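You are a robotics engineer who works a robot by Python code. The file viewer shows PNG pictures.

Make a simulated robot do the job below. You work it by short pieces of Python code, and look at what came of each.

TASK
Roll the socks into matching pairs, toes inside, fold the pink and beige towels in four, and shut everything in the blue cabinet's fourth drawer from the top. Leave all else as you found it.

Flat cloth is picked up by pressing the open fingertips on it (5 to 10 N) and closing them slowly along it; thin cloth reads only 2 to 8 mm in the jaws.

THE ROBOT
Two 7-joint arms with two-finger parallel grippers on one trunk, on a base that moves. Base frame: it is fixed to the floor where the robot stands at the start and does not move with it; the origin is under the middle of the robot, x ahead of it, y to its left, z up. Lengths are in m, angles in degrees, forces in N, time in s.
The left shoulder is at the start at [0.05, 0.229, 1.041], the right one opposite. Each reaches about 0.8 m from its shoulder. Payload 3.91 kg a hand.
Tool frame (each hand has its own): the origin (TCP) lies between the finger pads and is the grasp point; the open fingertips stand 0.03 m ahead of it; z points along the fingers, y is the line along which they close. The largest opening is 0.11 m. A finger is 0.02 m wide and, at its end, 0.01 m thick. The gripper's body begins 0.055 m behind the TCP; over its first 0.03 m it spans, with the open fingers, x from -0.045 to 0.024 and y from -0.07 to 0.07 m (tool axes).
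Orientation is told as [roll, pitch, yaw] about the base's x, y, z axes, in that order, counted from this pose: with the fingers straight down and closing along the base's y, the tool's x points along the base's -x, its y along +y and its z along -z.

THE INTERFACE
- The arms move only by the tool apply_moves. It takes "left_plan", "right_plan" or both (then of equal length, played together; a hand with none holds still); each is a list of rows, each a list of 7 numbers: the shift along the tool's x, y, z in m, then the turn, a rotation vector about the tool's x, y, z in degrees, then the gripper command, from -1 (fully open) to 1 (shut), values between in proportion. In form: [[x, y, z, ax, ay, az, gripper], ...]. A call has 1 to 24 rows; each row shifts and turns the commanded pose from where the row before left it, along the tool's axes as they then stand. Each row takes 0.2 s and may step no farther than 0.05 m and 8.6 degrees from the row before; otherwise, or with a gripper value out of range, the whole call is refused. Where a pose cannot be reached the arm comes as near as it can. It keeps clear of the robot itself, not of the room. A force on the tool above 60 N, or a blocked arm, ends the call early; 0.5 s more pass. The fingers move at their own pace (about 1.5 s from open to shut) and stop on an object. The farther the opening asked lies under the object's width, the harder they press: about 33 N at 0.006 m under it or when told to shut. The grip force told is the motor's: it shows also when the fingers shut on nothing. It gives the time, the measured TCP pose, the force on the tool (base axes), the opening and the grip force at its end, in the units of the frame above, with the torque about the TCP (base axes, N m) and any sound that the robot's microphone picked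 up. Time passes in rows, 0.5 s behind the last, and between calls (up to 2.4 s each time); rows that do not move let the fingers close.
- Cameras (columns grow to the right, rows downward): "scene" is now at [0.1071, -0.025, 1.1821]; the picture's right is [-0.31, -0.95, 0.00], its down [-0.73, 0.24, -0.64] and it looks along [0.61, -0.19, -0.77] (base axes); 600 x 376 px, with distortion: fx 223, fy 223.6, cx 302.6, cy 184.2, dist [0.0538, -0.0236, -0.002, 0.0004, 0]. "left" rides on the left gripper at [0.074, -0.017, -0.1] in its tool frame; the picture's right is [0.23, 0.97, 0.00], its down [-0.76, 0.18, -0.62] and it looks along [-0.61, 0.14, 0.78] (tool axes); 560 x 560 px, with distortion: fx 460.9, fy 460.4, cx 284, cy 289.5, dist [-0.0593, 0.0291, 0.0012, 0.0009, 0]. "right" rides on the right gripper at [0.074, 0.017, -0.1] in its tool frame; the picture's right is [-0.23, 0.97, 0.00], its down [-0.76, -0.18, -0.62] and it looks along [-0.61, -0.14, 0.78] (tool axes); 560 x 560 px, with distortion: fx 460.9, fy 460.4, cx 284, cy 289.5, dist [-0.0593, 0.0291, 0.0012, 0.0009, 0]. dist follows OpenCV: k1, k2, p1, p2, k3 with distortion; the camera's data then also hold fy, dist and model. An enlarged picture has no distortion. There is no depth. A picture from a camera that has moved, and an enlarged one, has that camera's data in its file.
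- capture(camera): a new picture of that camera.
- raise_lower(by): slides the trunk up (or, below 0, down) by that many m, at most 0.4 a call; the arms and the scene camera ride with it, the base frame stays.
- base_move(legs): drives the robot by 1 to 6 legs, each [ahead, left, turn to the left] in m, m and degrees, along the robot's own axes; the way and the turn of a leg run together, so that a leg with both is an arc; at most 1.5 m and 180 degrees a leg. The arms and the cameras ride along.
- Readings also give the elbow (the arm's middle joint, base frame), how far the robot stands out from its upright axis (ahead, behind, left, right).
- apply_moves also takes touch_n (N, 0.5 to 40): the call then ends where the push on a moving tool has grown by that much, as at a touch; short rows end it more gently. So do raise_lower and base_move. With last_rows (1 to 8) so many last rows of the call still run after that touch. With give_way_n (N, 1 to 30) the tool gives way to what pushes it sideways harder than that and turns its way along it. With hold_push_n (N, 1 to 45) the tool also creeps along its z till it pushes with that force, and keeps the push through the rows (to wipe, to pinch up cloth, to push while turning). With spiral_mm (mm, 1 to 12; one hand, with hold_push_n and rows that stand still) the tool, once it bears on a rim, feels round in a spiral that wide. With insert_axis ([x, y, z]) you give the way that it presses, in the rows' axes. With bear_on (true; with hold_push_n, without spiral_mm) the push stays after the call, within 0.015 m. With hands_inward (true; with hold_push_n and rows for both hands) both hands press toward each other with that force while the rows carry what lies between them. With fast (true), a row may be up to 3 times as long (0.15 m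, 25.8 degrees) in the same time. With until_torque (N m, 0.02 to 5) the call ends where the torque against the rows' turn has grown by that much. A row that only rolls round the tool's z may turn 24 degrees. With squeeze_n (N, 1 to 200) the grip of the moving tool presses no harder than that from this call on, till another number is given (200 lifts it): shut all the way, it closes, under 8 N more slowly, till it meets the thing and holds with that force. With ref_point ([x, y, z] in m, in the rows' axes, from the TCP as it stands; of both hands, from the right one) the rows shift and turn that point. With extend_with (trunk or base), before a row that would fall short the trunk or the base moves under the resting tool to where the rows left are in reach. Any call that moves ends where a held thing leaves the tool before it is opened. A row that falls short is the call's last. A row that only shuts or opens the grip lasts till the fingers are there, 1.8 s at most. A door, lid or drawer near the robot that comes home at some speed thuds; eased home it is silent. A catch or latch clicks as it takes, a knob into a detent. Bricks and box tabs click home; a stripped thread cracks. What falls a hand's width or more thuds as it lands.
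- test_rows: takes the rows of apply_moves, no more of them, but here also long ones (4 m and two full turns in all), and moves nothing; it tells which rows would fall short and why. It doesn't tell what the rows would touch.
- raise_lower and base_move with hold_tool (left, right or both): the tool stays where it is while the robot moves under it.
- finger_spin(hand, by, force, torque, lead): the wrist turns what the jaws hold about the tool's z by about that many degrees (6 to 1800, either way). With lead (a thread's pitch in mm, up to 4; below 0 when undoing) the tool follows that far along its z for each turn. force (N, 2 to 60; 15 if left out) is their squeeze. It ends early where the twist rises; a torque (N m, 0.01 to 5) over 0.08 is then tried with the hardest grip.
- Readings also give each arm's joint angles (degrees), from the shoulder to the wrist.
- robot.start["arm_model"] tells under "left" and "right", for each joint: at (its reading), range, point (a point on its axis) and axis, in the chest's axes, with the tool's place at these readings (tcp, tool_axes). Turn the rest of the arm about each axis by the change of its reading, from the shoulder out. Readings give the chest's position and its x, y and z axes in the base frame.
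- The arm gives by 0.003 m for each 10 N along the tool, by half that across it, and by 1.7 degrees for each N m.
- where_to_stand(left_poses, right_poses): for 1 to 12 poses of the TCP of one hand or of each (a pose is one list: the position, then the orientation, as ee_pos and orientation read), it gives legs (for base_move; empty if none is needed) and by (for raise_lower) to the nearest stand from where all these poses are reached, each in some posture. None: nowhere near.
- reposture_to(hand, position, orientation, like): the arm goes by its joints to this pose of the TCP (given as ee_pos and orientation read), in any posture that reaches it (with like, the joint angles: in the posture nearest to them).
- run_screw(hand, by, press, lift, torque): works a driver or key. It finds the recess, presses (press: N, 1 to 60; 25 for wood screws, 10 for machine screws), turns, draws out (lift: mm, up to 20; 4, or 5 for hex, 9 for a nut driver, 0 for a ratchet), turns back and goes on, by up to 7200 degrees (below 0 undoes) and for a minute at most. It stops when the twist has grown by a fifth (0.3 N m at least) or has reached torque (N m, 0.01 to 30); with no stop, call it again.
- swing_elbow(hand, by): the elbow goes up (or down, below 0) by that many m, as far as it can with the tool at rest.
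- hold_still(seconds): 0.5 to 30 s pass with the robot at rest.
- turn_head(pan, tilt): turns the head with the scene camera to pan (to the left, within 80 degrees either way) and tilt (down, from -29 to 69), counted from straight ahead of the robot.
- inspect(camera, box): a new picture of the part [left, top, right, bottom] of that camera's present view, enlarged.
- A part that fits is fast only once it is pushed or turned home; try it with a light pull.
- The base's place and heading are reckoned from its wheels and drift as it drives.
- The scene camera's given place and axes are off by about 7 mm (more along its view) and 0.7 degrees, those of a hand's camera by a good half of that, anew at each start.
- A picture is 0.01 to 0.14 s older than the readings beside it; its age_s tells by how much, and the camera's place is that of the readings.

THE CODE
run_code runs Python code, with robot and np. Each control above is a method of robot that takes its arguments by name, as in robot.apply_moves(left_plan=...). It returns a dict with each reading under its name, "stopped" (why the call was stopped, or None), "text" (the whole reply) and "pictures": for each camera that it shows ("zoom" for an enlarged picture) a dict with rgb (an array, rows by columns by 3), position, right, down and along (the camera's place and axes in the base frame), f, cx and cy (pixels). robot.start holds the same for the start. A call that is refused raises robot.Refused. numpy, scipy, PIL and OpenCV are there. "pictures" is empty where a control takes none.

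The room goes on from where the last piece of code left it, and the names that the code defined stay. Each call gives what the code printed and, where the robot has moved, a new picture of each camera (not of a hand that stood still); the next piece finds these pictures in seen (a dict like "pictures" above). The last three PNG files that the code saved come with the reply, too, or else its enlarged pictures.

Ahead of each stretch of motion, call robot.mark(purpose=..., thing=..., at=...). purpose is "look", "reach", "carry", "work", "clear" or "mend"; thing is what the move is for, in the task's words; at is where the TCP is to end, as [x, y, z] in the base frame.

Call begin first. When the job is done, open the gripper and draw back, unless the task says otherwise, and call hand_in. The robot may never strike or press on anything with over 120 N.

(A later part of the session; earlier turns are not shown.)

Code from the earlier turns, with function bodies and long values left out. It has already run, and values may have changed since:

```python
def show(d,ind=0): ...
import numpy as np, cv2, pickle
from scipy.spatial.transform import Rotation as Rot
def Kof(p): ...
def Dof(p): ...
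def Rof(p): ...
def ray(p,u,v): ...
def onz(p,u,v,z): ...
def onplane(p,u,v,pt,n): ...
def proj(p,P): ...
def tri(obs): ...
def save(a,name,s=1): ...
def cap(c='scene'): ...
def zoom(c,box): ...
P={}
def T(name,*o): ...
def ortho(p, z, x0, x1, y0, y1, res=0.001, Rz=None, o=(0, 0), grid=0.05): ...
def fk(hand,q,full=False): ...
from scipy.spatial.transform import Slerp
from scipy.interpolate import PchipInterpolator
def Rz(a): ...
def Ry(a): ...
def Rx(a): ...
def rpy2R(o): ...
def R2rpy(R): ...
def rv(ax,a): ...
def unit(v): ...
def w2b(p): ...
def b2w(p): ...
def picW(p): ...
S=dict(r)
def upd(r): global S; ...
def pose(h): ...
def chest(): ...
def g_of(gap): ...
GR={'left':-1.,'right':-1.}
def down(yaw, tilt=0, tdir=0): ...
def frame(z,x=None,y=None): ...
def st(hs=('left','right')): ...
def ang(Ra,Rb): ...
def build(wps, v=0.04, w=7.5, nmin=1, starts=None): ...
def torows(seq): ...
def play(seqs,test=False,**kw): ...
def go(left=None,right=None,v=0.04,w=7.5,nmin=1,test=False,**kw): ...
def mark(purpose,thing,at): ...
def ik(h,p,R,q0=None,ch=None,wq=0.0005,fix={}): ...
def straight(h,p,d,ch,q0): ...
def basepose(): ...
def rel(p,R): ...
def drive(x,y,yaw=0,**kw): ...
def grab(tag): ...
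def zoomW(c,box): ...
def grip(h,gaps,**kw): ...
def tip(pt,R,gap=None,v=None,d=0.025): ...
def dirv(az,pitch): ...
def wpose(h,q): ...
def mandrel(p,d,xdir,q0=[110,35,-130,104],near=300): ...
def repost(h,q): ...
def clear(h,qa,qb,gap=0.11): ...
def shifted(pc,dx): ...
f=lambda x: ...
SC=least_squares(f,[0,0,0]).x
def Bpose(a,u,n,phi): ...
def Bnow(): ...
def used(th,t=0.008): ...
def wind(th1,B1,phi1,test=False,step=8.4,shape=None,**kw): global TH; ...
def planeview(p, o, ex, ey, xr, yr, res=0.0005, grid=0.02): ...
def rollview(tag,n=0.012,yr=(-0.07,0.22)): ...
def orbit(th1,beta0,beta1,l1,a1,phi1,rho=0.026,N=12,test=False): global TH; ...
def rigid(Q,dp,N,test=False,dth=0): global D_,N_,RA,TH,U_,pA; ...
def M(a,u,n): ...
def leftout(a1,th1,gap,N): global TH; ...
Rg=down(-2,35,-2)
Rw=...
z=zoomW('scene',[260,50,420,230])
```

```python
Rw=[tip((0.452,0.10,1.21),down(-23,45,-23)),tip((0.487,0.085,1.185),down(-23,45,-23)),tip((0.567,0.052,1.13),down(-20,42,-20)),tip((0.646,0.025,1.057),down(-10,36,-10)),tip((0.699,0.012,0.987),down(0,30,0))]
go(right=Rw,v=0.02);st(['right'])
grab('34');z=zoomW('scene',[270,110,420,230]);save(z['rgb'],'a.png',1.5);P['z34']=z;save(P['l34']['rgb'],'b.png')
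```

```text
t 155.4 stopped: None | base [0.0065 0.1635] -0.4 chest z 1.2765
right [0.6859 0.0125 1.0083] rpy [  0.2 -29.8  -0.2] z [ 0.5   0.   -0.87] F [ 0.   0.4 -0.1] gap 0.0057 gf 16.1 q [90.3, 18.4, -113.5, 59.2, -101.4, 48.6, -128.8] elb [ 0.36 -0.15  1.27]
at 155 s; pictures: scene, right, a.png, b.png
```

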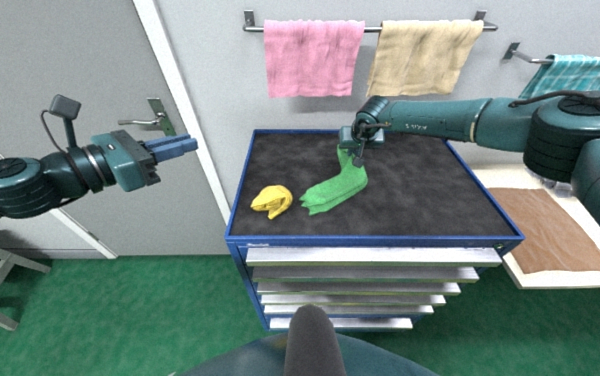

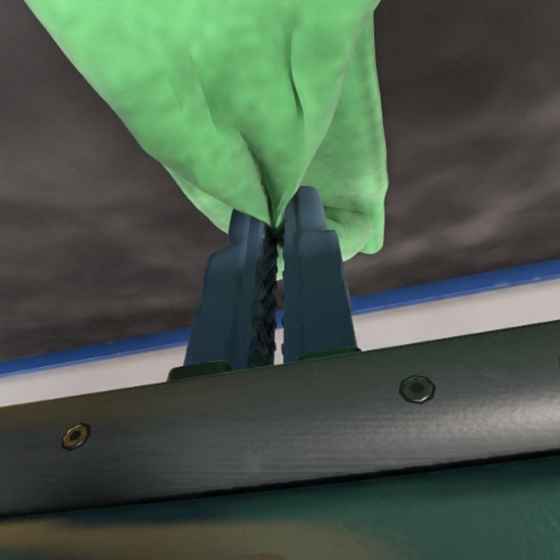

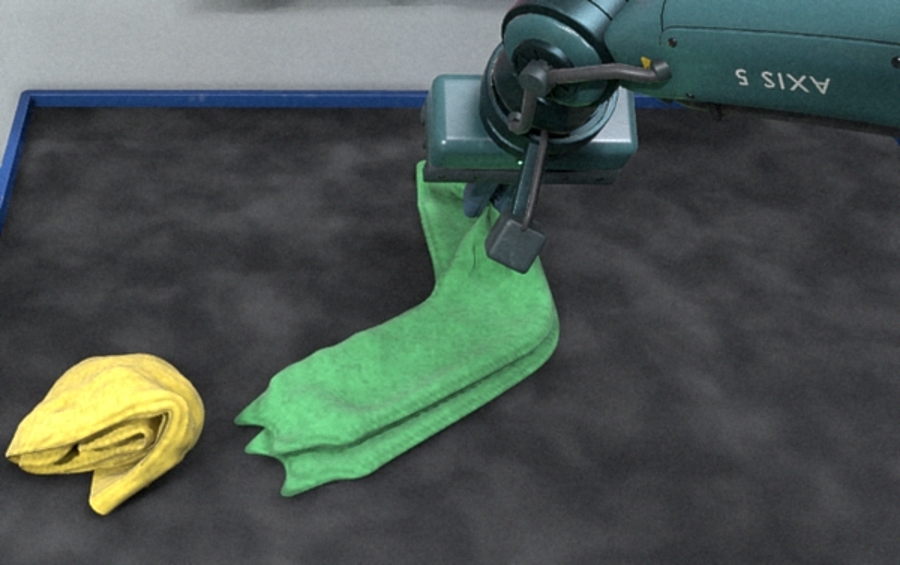

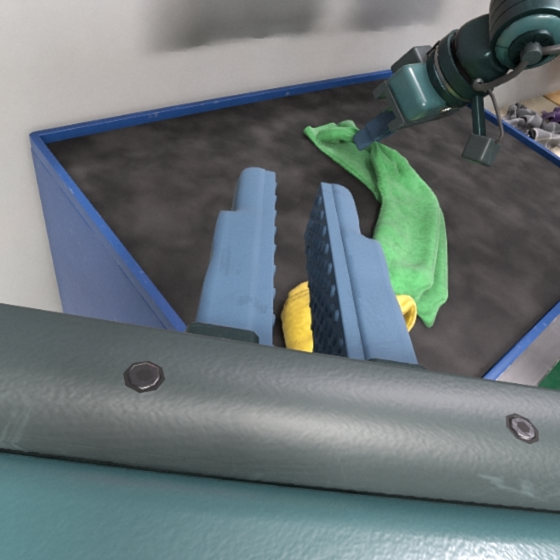

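```python
print(onz(P['r34'],386,180,0.968),onz(P['r34'],175,180,0.968))
Rg=down(0,30,0)
mark('reach','green pair',(0.703,0.013,0.992))
grip('right',[0.03,0.06,0.098])
go(right=[((0.702,0.013,1.0),Rg,None),((0.703,0.013,0.984),Rg,None,0.004)],v=0.008,touch_n=3);st(['right'])
grab('35');save(P['r35']['rgb'],'a.png')
if pose('right')[0][2]<0.9945:
    grip('right',[0.075,0.055,0.04,0.025,0.0],squeeze_n=15);st(['right'])
z=zoomW('scene',[270,110,420,230]);save(z['rgb'],'b.png',1.5)
```

```text
[0.7107 0.0475 0.968 ] [ 0.6855 -0.0192  0.968 ]
STOPPED stopped in row 7 (right hand): the force on the tool changed by as much as was asked; the commanded pose now lies on the row's line, as far along as the tool got
t 159.8 stopped: stopped in row 7 (right hand): the force on the tool changed by as much as was asked; the commanded pose now lies on the row's line, as far along as the tool got | base [0.0065 0.1635] -0.4 chest z 1.2764
right [0.703  0.013  0.9911] rpy [  0.1 -29.8  -0.1] z [ 0.5   0.   -0.87] F [-0.3  0.9  0.1] gap 0.0977 gf 0.0 q [86.7, 14.4, -112.1, 49.7, -99.0, 47.2, -134.8] elb [ 0.36 -0.13  1.25]
t 165.4 stopped: None | base [0.0065 0.1635] -0.4 chest z 1.2765
right [0.7027 0.013  0.9915] rpy [ -0.1 -30.2  -0. ] z [ 0.5  -0.   -0.86] F [-0.   0.2  0.6] gap 0.0072 gf 14.3 q [86.9, 14.6, -112.4, 50.4, -99.8, 46.9, -133.8] elb [ 0.36 -0.13  1.25]
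at 165 s; pictures: scene, right, a.png, b.png
```

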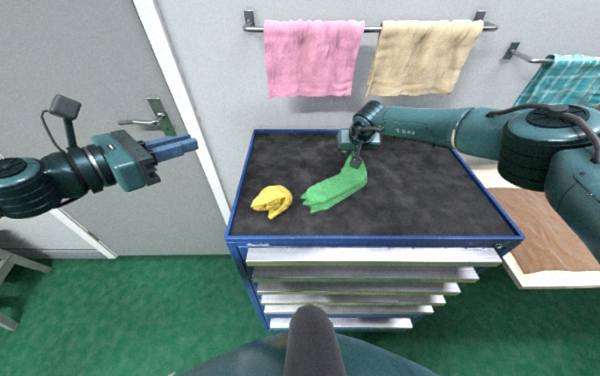

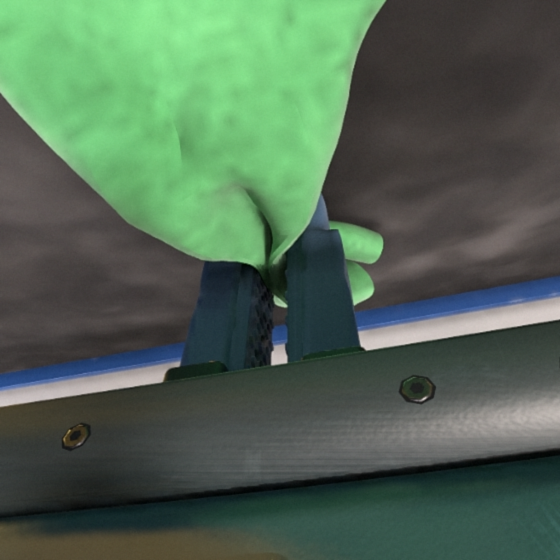

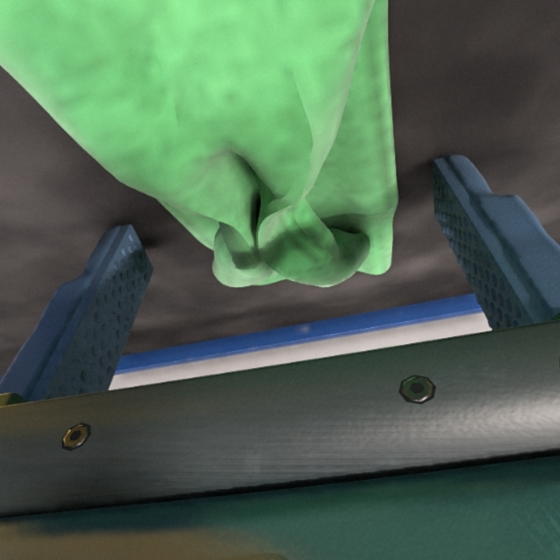

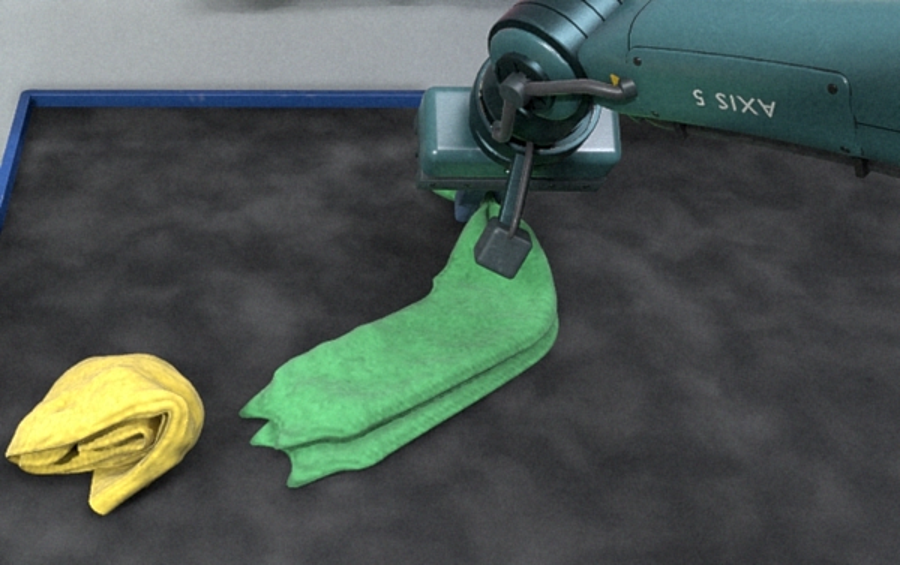

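```python
Rw=[tip((0.70,0.018,1.06),down(0,33,0)),tip((0.61,0.07,1.25),down(14,48,14)),tip((0.582,0.13,1.325),down(28,55,28),None,0.02),tip((0.578,0.16,1.34),down(33,58,33),None,0.012)]
pl,Rl=pose('left');Rpre=frame(dirv(-56,20),x=(0,0,1));sl=Slerp([0,1],Rot.from_matrix([Rl,Rpre]));pp=np.array([0.485,0.30,1.15])
Lw=[(pl,Rl,None),(pl+(pp-pl)*0.3,sl(0.3).as_matrix(),0.11),(pl+(pp-pl)*0.75,sl(0.75).as_matrix(),0.11),(pp,Rpre,0.11)]
go(Lw,Rw,v=0.03,test=True)
mark('carry','green pair',Rw[-1][0])
go(Lw,Rw,v=0.03);st()
```

```text
18 rows; every row is in reach
t 169.5 stopped: None | base [0.0065 0.1635] -0.4 chest z 1.2778
left [0.4847 0.2998 1.1501] rpy [  0.3  69.8 124.3] z [ 0.52 -0.78 -0.35] F [-0.1 -0.1  0.3] gap 0.1098 gf 0.1 q [106.8, 65.6, -122.2, 120.6, 131.6, -3.2, 135.0] elb [0.2  0.67 1.31]
right [0.562  0.1485 1.353 ] rpy [  0.1 -57.9  32.9] z [ 0.71  0.46 -0.53] F [ 0.3  0.9 -2.2] gap 0.0068 gf 13.2 q [121.7, 30.2, -98.0, 98.3, -101.1, 48.8, -131.8] elb [ 0.3  -0.21  1.42]
at 170 s; pictures: scene, right, left
```

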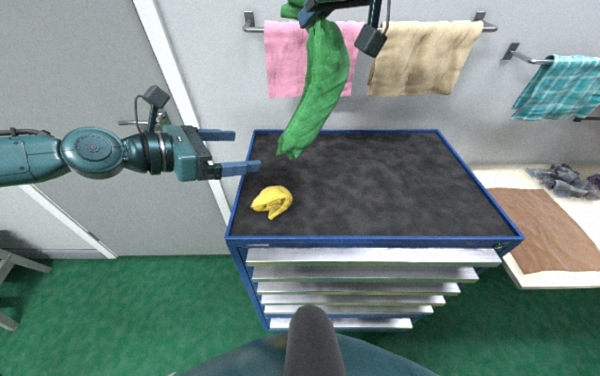

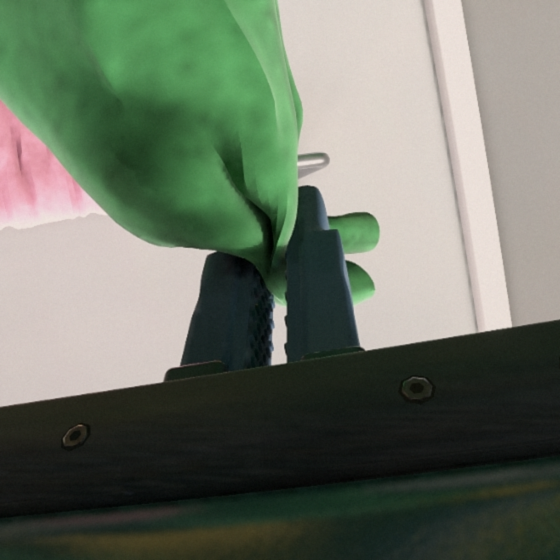

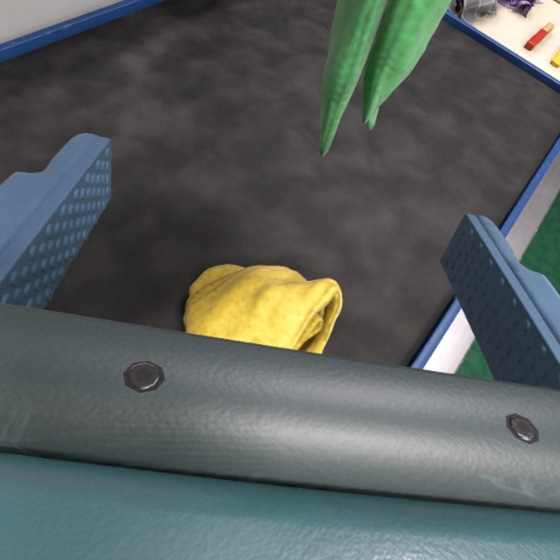

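```python
grab('36');P['z36']=zoomW('scene',[200,10,400,200]);save(P['z36']['rgb'],'b.png',1.6);save(P['l36']['rgb'],'a.png',1.5)
```

```text
at 172 s; pictures: b.png, a.png
```

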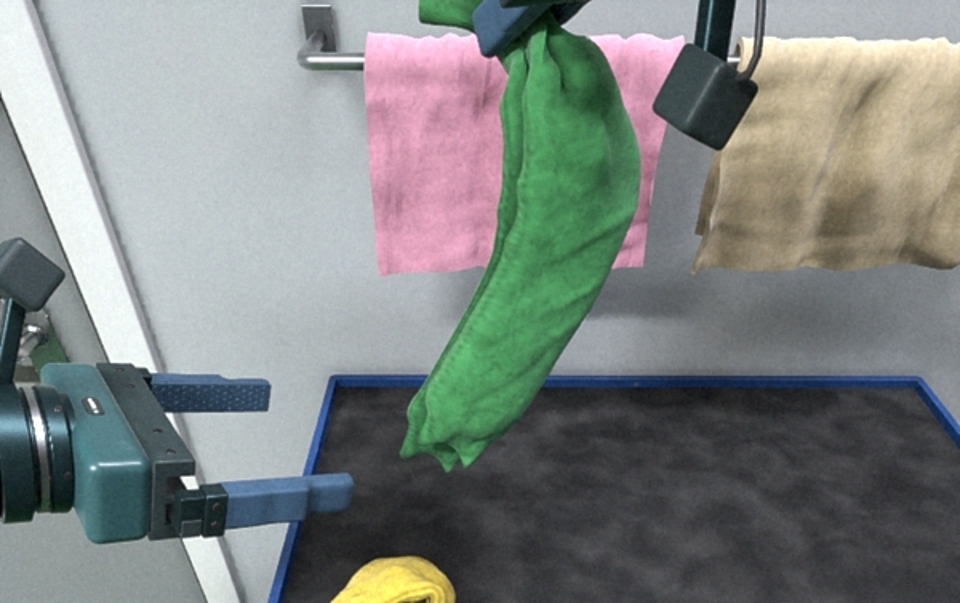

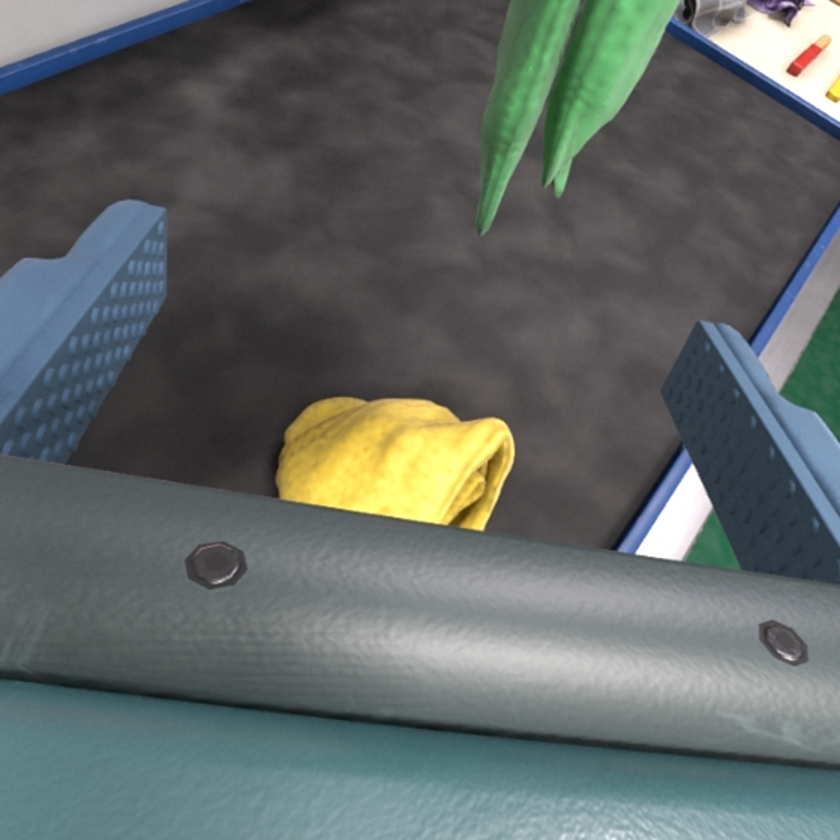

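```python
p,R=pose('left');zc=shifted(P['z36'],SC)
tips=[]
for nm,a,b in [('near a',(364,124),(417,447)),('near b',(372,131),(465,468)),('far a',(322,156),(401,457)),('far b',(326,150),(447,471))]:
    X=T(nm,(P['l36'],*a),(zc,b[0]/1.6,b[1]/1.6));tips.append(X);print('    tool',R.T@(X-p))
z=zoomW('scene',[265,125,325,175]);save(z['rgb'],'a.png',1.3)
z=zoomW('left',[280,0,460,180]);save(z['rgb'],'b.png',1.0)
```

```text
near a [0.51   0.2066 1.1308] [0.0048 0.0048]
    tool [0.0134 0.0311 0.0925]
near b [0.5147 0.177  1.1091] [0.0039 0.0039]
    tool [0.0024 0.0438 0.1254]
far a [0.5183 0.2189 1.1151] [0.0037 0.0037]
    tool [-0.0032  0.0173  0.0926]
far b [0.5291 0.1901 1.0942] [0.0032 0.0032]
    tool [-0.0125  0.0244  0.1279]
at 172 s; pictures: a.png, b.png
```

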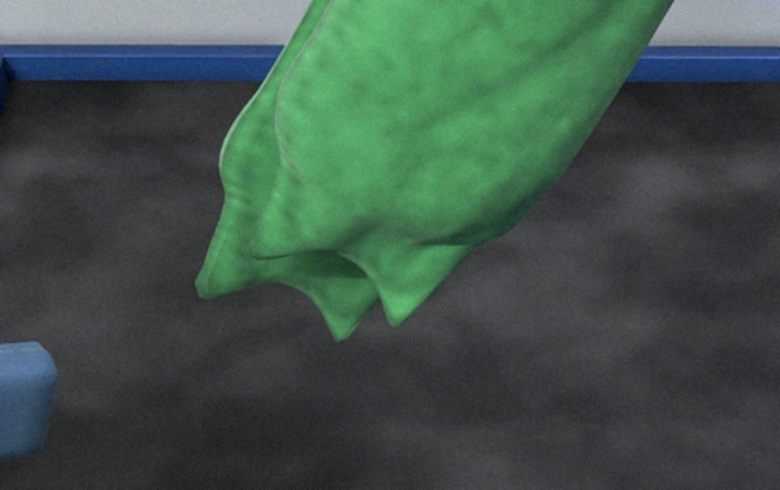

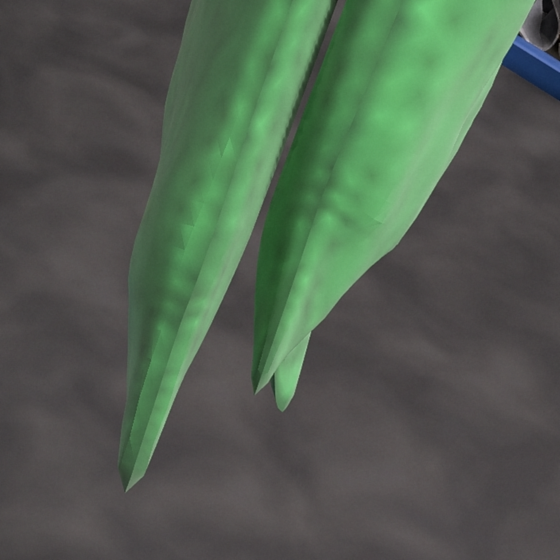

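```python
p,R=pose('left');tc=p+R@np.array([0.008,0.029,0.109]);print(tc)
d=dirv(-62,33);up=dirv(-62,33-90);tgt=tc+0.019*up-0.001*d
q,a,B,el=straight('left',tgt,d,chest(),[110,35,-130,104]);print(np.round(q),a,B[:,2])
Rf=frame(B[:,2],x=(0,0,1));sl=Slerp([0,1],Rot.from_matrix([R,Rf]))
Lw=[(tgt-0.055*dirv(-62,20),sl(0.6).as_matrix(),0.09),(tgt,Rf,0.08,0.015)]
mark('reach','toes of the green pair',tgt)
go(left=Lw,v=0.02);st()
grab('37');P['z37']=zoomW('scene',[220,30,380,200]);save(P['z37']['rgb'],'b.png',1.6)
```

```text
[0.5194 0.1964 1.12  ]
[ 119.   32. -135.  107.] [0.5235 0.1878 1.1364] [ 0.4124 -0.7341 -0.5394]
t 174.4 stopped: None | base [0.0065 0.1635] -0.4 chest z 1.2778
left [0.524  0.188  1.1364] rpy [ -0.3  57.5 118.9] z [ 0.41 -0.74 -0.54] F [ 0.1 -0.4  0.2] gap 0.0809 gf 0.0 q [118.4, 32.1, -134.5, 107.2, 141.5, -0.1, 145.9] elb [0.3  0.54 1.39]
right [0.562  0.1482 1.3529] rpy [  0.1 -57.9  32.8] z [ 0.71  0.46 -0.53] F [ 0.   0.9 -2. ] gap 0.0068 gf 13.2 q [121.7, 30.2, -98.0, 98.4, -101.1, 48.8, -131.8] elb [ 0.3  -0.21  1.42]
at 174 s; pictures: scene, left, b.png
```

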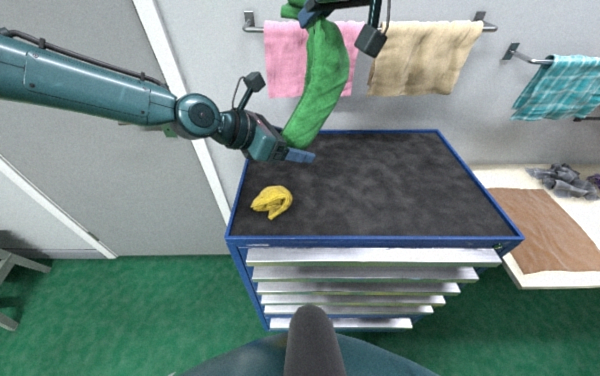

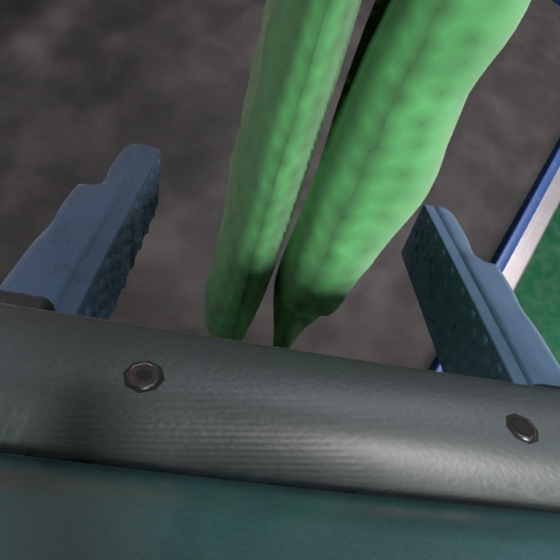

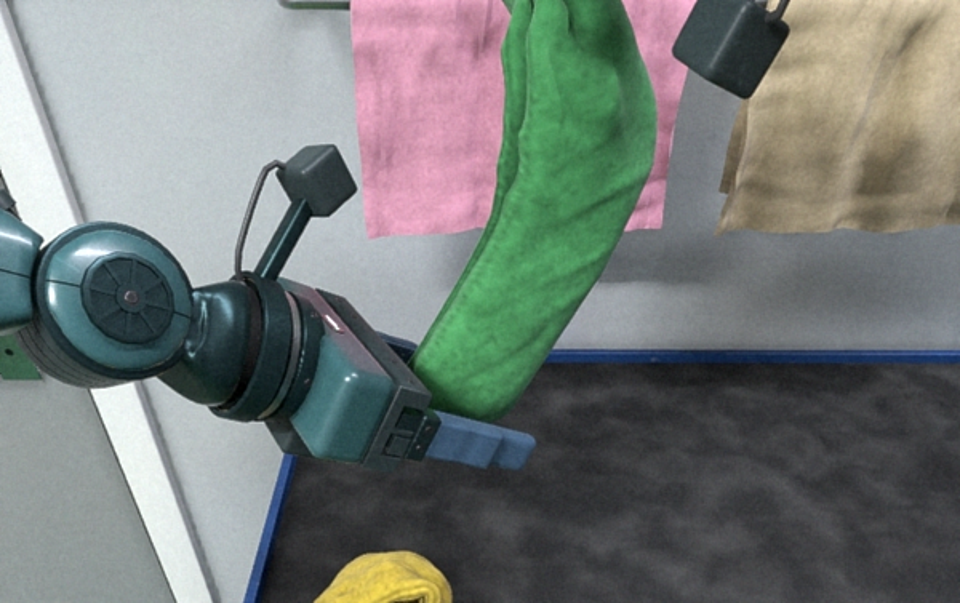

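```python
grip('left',[0.05,0.03,0.0],squeeze_n=20);st(['left'])
pA,RA=pose('left');U_,N_,D_=RA.T.copy();TH=0.;print(Bnow())
grab('38');z=zoomW('scene',[220,30,380,200]);save(z['rgb'],'a.png',1.3)
def windpath(keys,test=False,step=8.4):
    # keys: (theta,a,u,n,phi)
    global TH
    pb,Rb=pose('right');pl,Rl=pose('left');b0=Bnow()
    ths=np.array([TH]+[k[0] for k in keys],float);bs=np.array([b0]+[k[1:4] for k in keys]);sl=Slerp(ths,Rot.from_matrix([Rb]+[Bpose(0,0,0,k[4])[1] for k in keys]))
    N=int(np.ceil((ths[-1]-TH)/step));Ls=[(pl,Rl,GR['left'])];Rs=[(pb,Rb,GR['right'])]
    for th in np.linspace(TH,ths[-1],N+1)[1:]:
        b=PchipInterpolator(ths,bs)(th) if len(ths)>2 else bs[0]+(bs[1]-bs[0])*(th-TH)/(ths[-1]-TH);R=sl(th).as_matrix()
        Ls.append((pA,RA@Rz(th),GR['left']));Rs.append((pA+b[0]*D_+b[1]*U_+b[2]*N_-0.025*R[:,2],R,GR['right']))
    r=play({'left':Ls,'right':Rs},test)
    if not test: TH=float(ths[-1])
if 0.002<S['left_finger_gap']<0.008:
    keys=[(90,-0.062,0.206,-0.005,58),(200,-0.072,0.162,0.005,58)]
    windpath(keys,test=True)
    mark('work','green pair, rolled from the toes',pA)
    windpath(keys);st();print(Bnow());rollview('39')
```

```text
t 177.5 stopped: None | base [0.0065 0.1635] -0.4 chest z 1.2779
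left [0.5241 0.1881 1.1363] rpy [ -0.2  57.5 119. ] z [ 0.41 -0.74 -0.54] F [-0.1 -0.2  0.3] gap 0.0038 gf 32.5 q [118.4, 32.1, -134.5, 107.2, 141.5, -0.1, 145.9] elb [0.3  0.54 1.39]
[-0.0655  0.1994 -0.0351]
24 rows; every row is in reach
t 183.9 stopped: None | base [0.0065 0.1635] -0.4 chest z 1.2779
left [0.524  0.188  1.1368] rpy [ 28.2 -52.4 -94.9] z [ 0.41 -0.74 -0.54] F [-0.2 -0.3  0.8] gap 0.0042 gf 20.3 q [105.9, 39.5, -117.4, 107.2, 86.5, -13.1, -8.0] elb [0.3  0.57 1.34]
right [0.5167 0.1456 1.3225] rpy [ 50.5 -46.  -11.5] z [ 0.6   0.66 -0.44] F [ 0.2  1.5 -3. ] gap 0.0068 gf 13.1 q [114.0, 40.7, -94.2, 111.0, -103.3, 37.5, -104.4] elb [ 0.28 -0.26  1.38]
[-0.0719  0.1619  0.0056]
at 184 s; pictures: scene, right, left, a.png, b.png
```

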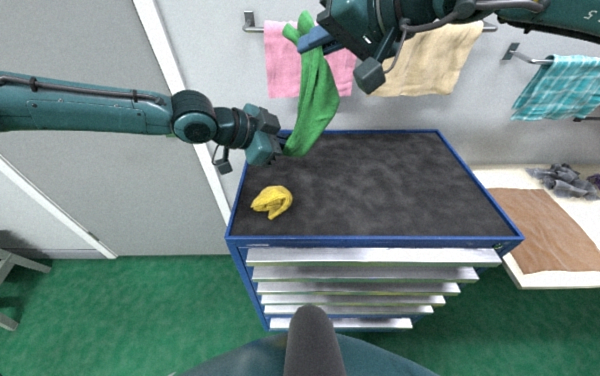

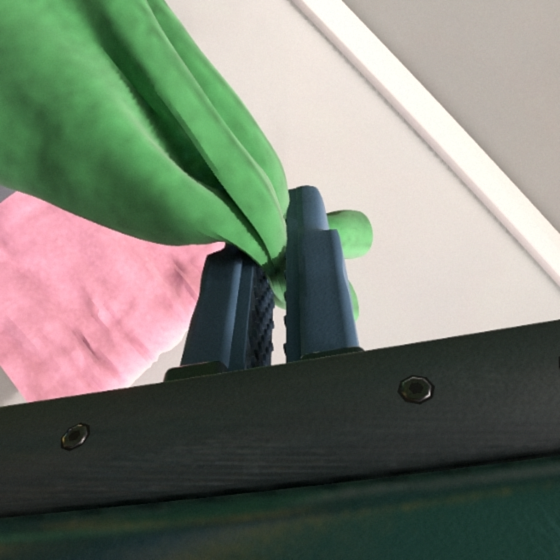

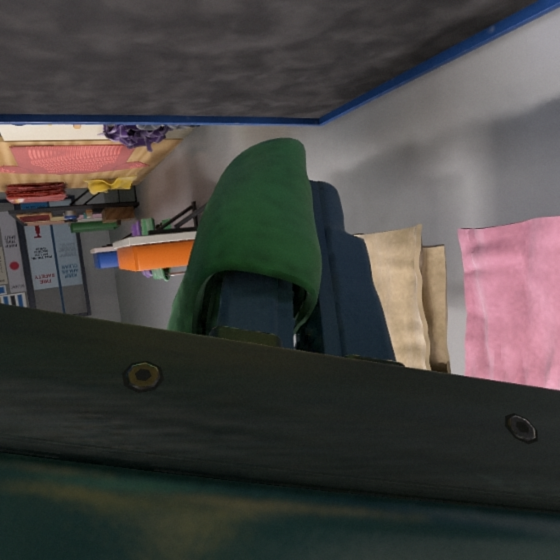

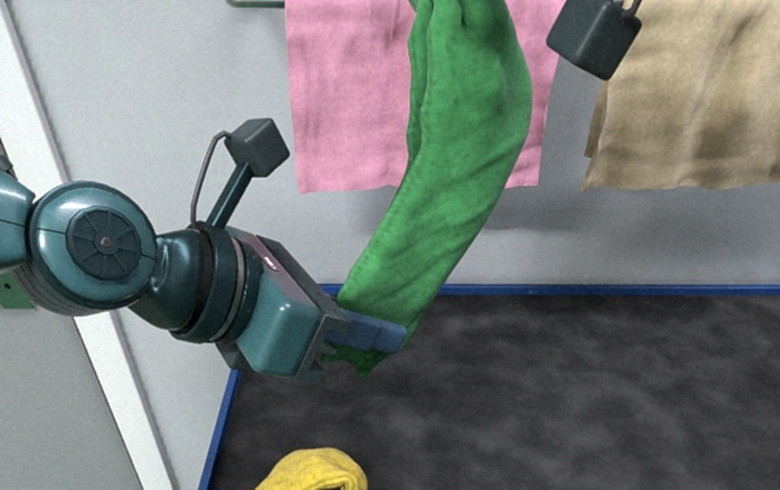

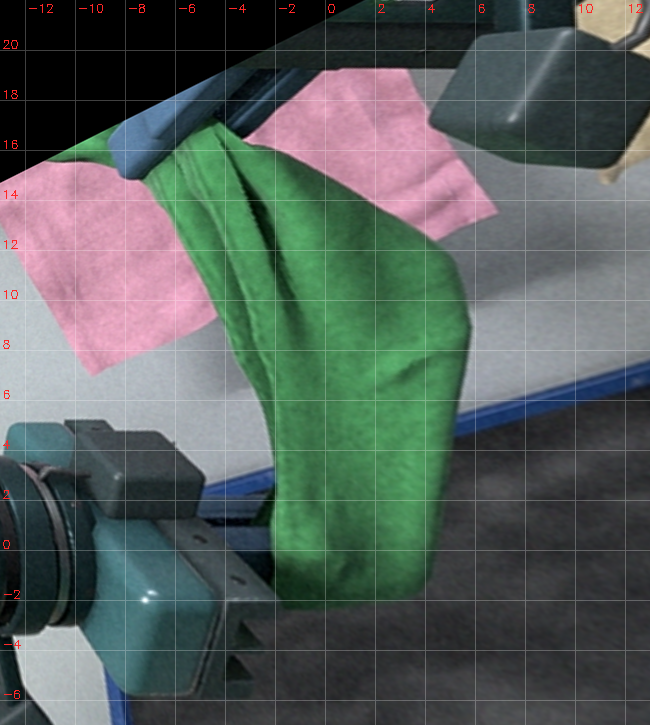

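```python
keys=[(290,-0.062,0.130,0.008,58),(390,-0.02,0.099,0.008,45)]
windpath(keys);st()
T_=np.linalg.norm(S['left_force']);print('tension',T_)
if T_<5:
    orbit(405,None,115,0.047,0.0,20);st();print(Bnow())
grab('40');z=zoomW('scene',[250,95,350,175]);save(z['rgb'],'a.png',1.5)
```

```text
t 189.0 stopped: None | base [0.0065 0.1635] -0.4 chest z 1.2778
left [0.5247 0.1875 1.1366] rpy [-38.   46.8  72.2] z [ 0.41 -0.74 -0.54] F [-0. -1.  1.] gap 0.0042 gf 20.0 q [119.5, 31.0, -136.0, 107.0, 72.3, 1.2, -173.7] elb [0.3  0.54 1.4 ]
right [0.5227 0.1355 1.2454] rpy [ 42.2 -36.4   0.5] z [ 0.43  0.68 -0.6 ] F [-0.1  1.9 -3.6] gap 0.0068 gf 12.6 q [107.5, 40.6, -96.9, 106.1, -85.6, 38.0, -125.7] elb [ 0.29 -0.25  1.35]
tension 1.42828568570857
beta0 10.011444407932661 l0 0.09560774684240875
t 192.0 stopped: None | base [0.0065 0.1635] -0.4 chest z 1.2778
left [0.5239 0.1883 1.1355] rpy [-48.4  37.   57.4] z [ 0.41 -0.74 -0.53] F [-0.2  0.1  0.5] gap 0.0042 gf 20.3 q [117.4, 32.9, -133.5, 107.4, 55.6, -0.5, -173.8] elb [0.3  0.55 1.39]
right [0.5709 0.1969 1.1597] rpy [ 34.1 -17.   18.1] z [ 0.06  0.61 -0.79] F [ 0.2  0.5 -1. ] gap 0.0068 gf 12.9 q [94.4, 17.2, -91.2, 68.9, -63.6, 60.7, -157.4] elb [ 0.36 -0.14  1.3 ]
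[ 0.0002  0.0043 -0.0538]
at 193 s; pictures: scene, right, left, a.png
```

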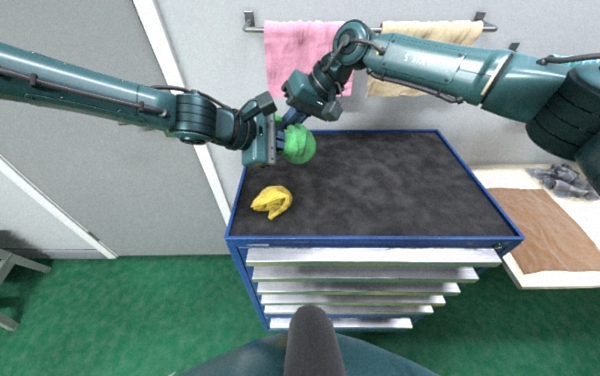

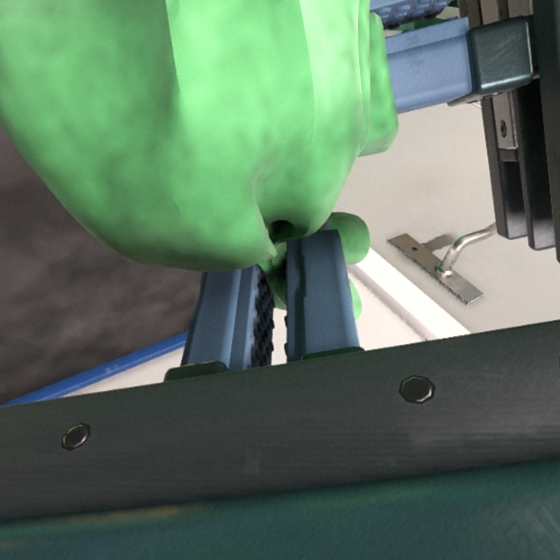

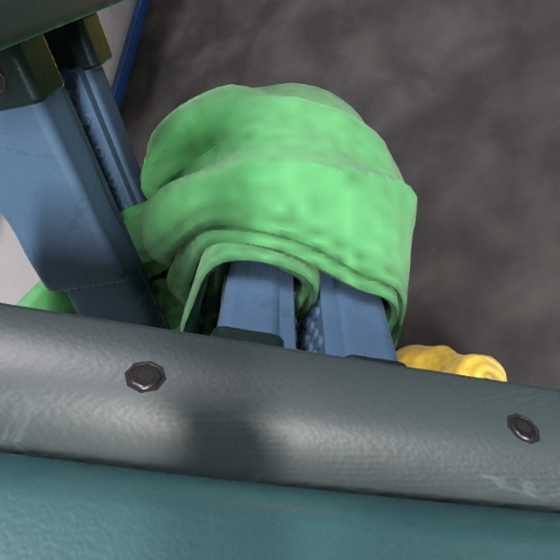

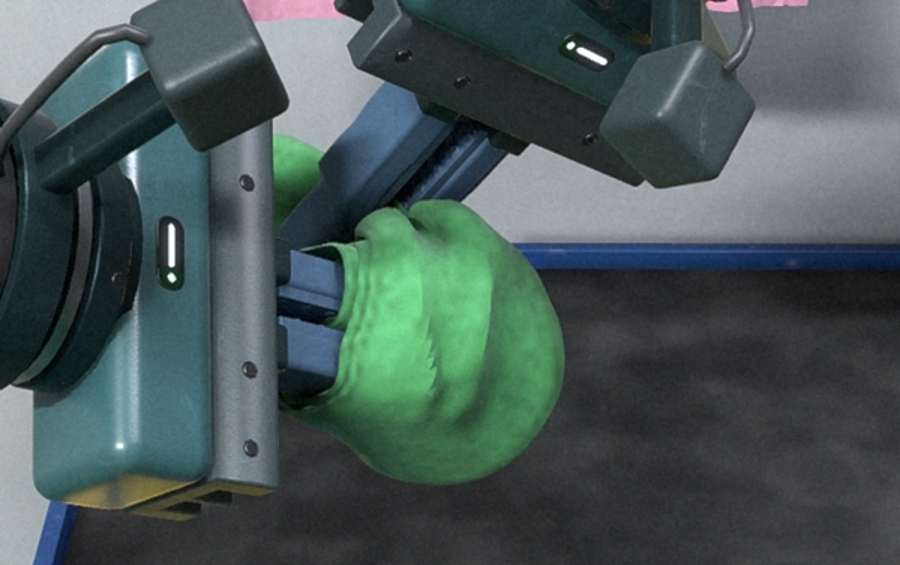

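```python
Q=rv(N_,23);assert (Q@D_)[2]>D_[2]
rigid(Q,(0,0,0),6,dth=25);st()
grip('right',[0.02,0.04])
pb,Rb=pose('right');Rt=frame(-U_,x=-D_);sl=Slerp([0,1],Rot.from_matrix([Rb,Rt]))
Rw=[(pb-0.055*Rb[:,2],Rb,0.04),(M(0.025,0.092,-0.01),sl(0.55).as_matrix(),0.10),(M(0.04,0.075,-0.004),Rt,0.10)]
mark('reach','green roll',Rw[-1][0])
go(right=Rw,v=0.025);st()
grab('41');z=zoomW('scene',[250,95,350,185]);save(z['rgb'],'a.png',1.5);P['z41']=z
save(planeview(P['r41'],pA,D_,-N_,(-0.08,0.12),(-0.08,0.08),0.0003,0.01),'b.png');save(P['l41']['rgb'],'c.png')
```

```text
t 196.7 stopped: None | base [0.0065 0.1635] -0.4 chest z 1.2779
left [0.524  0.1889 1.1366] rpy [-79.8  19.4  32.8] z [ 0.48 -0.86 -0.17] F [1.  0.7 0.6] gap 0.0042 gf 20.5 q [75.7, 47.3, -92.5, 107.9, 0.3, -1.4, -173.7] elb [0.28 0.6  1.22]
right [0.5656 0.2059 1.165 ] rpy [ 10.1 -19.9  25.9] z [ 0.22  0.3  -0.93] F [-0.8  0.2  2.1] gap 0.0068 gf 12.4 q [104.5, 9.9, -100.7, 72.1, -76.7, 64.8, -146.7] elb [ 0.36 -0.1   1.35]
t 201.8 stopped: None | base [0.0065 0.1635] -0.4 chest z 1.2768
left [0.5237 0.1885 1.1368] rpy [-79.7  19.4  32.8] z [ 0.48 -0.86 -0.17] F [ 0.  -0.1  0.4] gap 0.0042 gf 20.2 q [76.1, 47.3, -92.8, 108.0, 0.5, -1.5, -173.7] elb [0.28 0.6  1.22]
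right [0.5532 0.1448 1.2022] rpy [  0.1   9.5 -61. ] z [-0.08  0.15 -0.99] F [ 0.3  0.4 -0.8] gap 0.0996 gf 0.1 q [110.4, 7.3, -106.0, 57.1, -56.9, 87.3, -72.4] elb [ 0.35 -0.09  1.38]
at 202 s; pictures: scene, right, left, a.png, b.png, c.png
```

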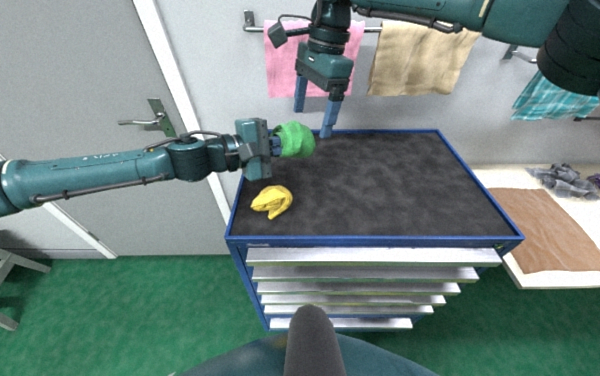

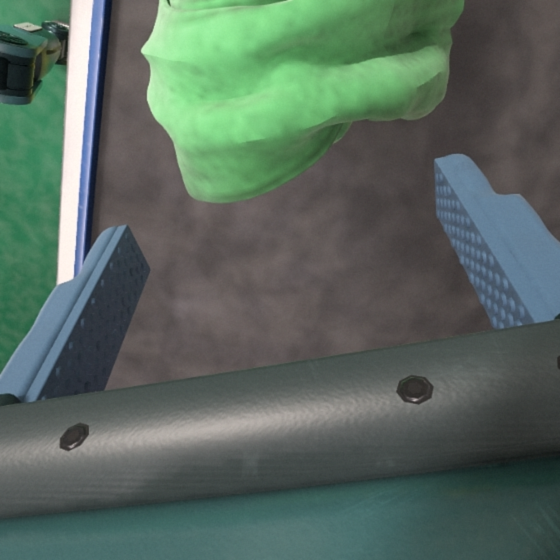

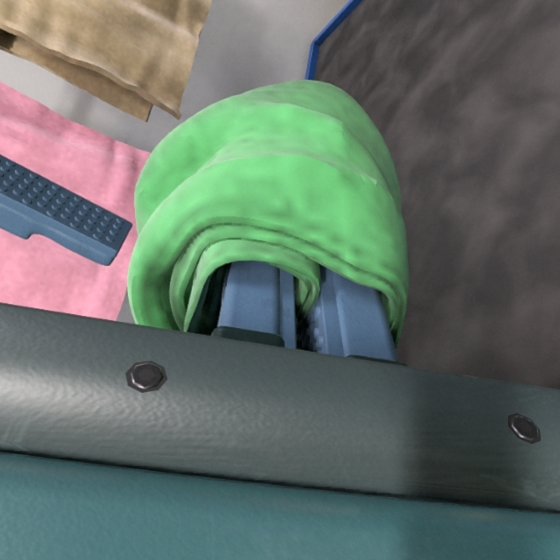

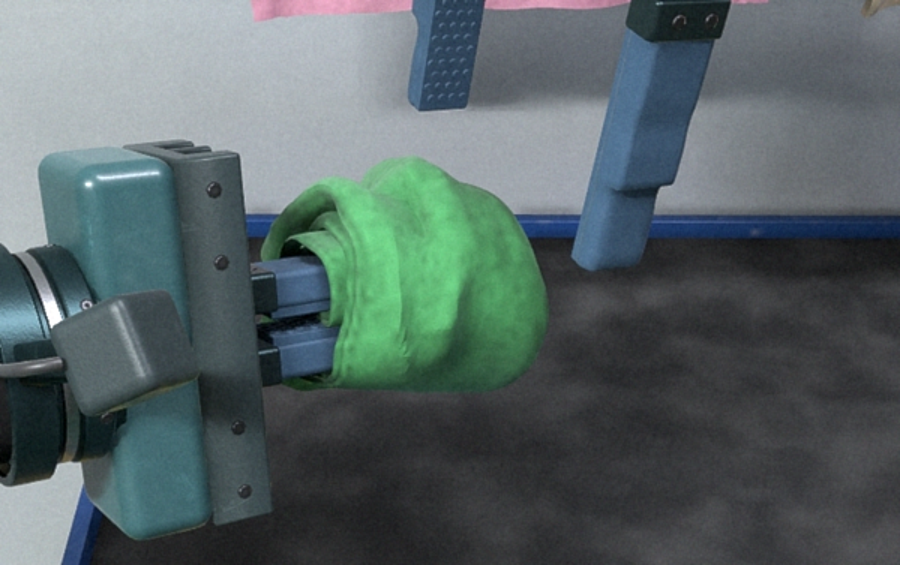

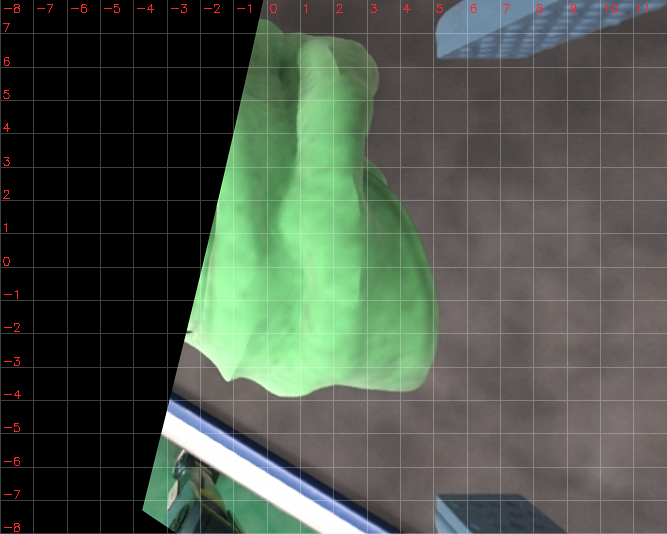

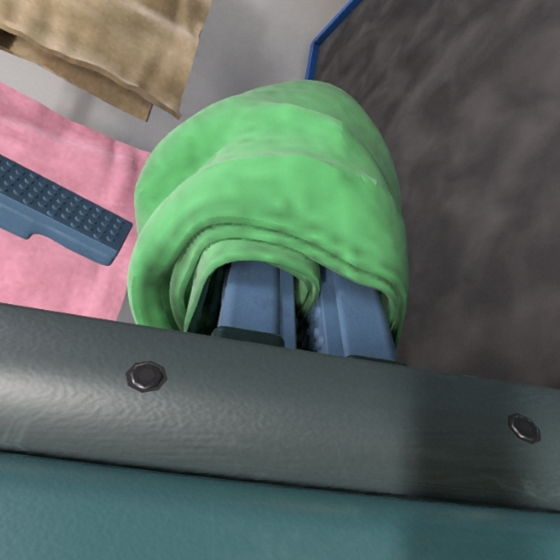

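```python
go(right=[(M(0.0415,0.03,-0.002),Rt,0.095),(M(0.0415,0.003,-0.002),Rt,0.09)],v=0.015)
grip('right',[0.06,0.04,0.02,0.0],squeeze_n=15);st()
grab('42');z=zoomW('scene',[250,95,350,185]);save(z['rgb'],'a.png',1.5);save(P['l42']['rgb'],'c.png')
```

```text
t 211.3 stopped: None | base [0.0065 0.1635] -0.4 chest z 1.2784
left [0.524  0.1897 1.1368] rpy [-79.8  19.4  32.9] z [ 0.49 -0.86 -0.17] F [0.5 2.1 0.8] gap 0.0042 gf 20.4 q [75.6, 47.5, -92.5, 108.0, 0.3, -1.5, -173.8] elb [0.28 0.6  1.22]
right [0.5469 0.1515 1.1323] rpy [  0.1   9.3 -60.6] z [-0.08  0.14 -0.99] F [ 0.3 -2.1 -0.4] gap 0.0027 gf 25.3 q [105.3, 8.1, -109.6, 62.8, -59.6, 78.8, -70.5] elb [ 0.36 -0.09  1.35]
at 211 s; pictures: scene, right, a.png, c.png
```

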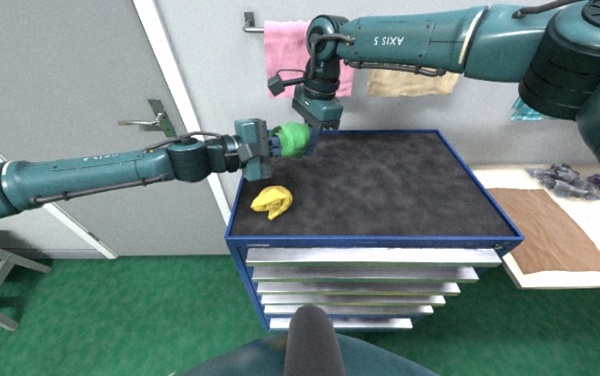

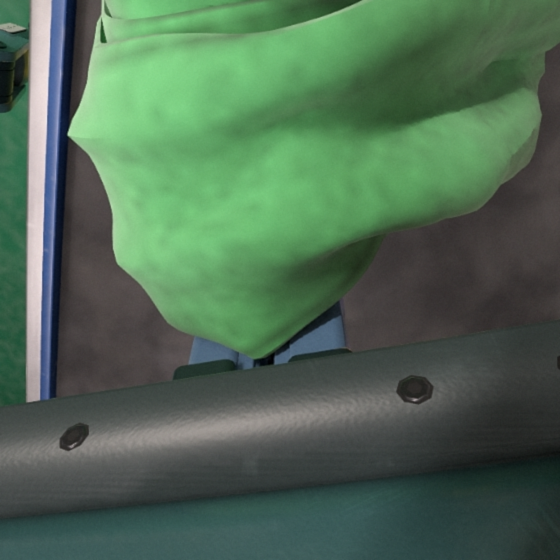

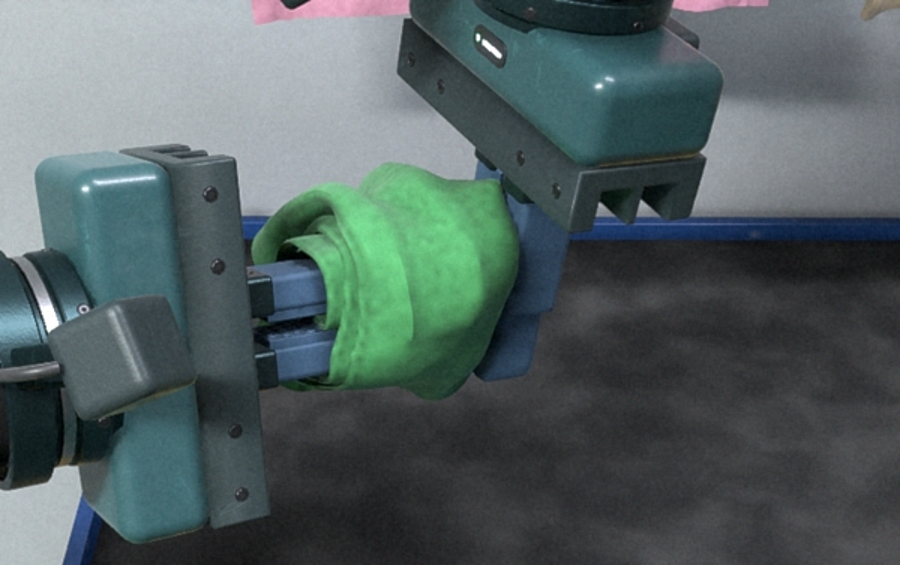

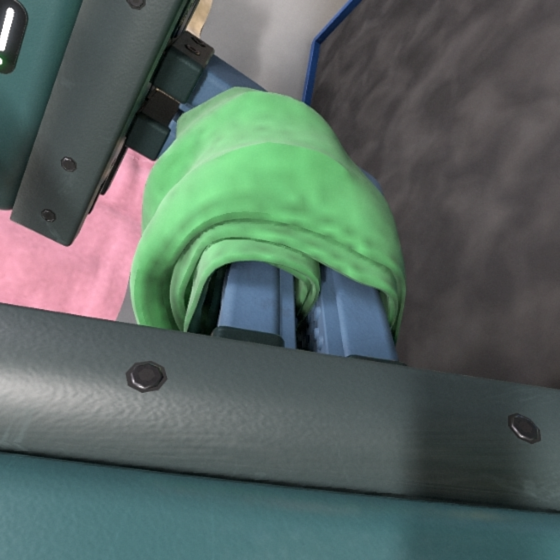

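```python
mark('clear','green roll',M(-0.1,0,0))
grip('left',[0.013])
leftout(-0.025,TH-50,0.013,9);st()
grab('43');z=zoomW('scene',[245,95,345,185]);save(z['rgb'],'a.png',1.5)
```

```text
t 214.3 stopped: None | base [0.0065 0.1635] -0.4 chest z 1.2784
left [0.5116 0.2084 1.1404] rpy [-64.7  67.6  52.8] z [ 0.48 -0.86 -0.16] F [ 0.8 -1.1 -0.2] gap 0.0129 gf 0.2 q [75.3, 51.7, -92.1, 111.2, 22.4, -0.1, -146.4] elb [0.26 0.62 1.22]
right [0.5464 0.1529 1.1323] rpy [  0.1   9.4 -60.6] z [-0.08  0.14 -0.99] F [-0.2  1.1  0.1] gap 0.0027 gf 16.5 q [105.3, 7.9, -109.6, 62.8, -59.5, 78.8, -70.3] elb [ 0.36 -0.09  1.35]
at 215 s; pictures: scene, left, a.png
```

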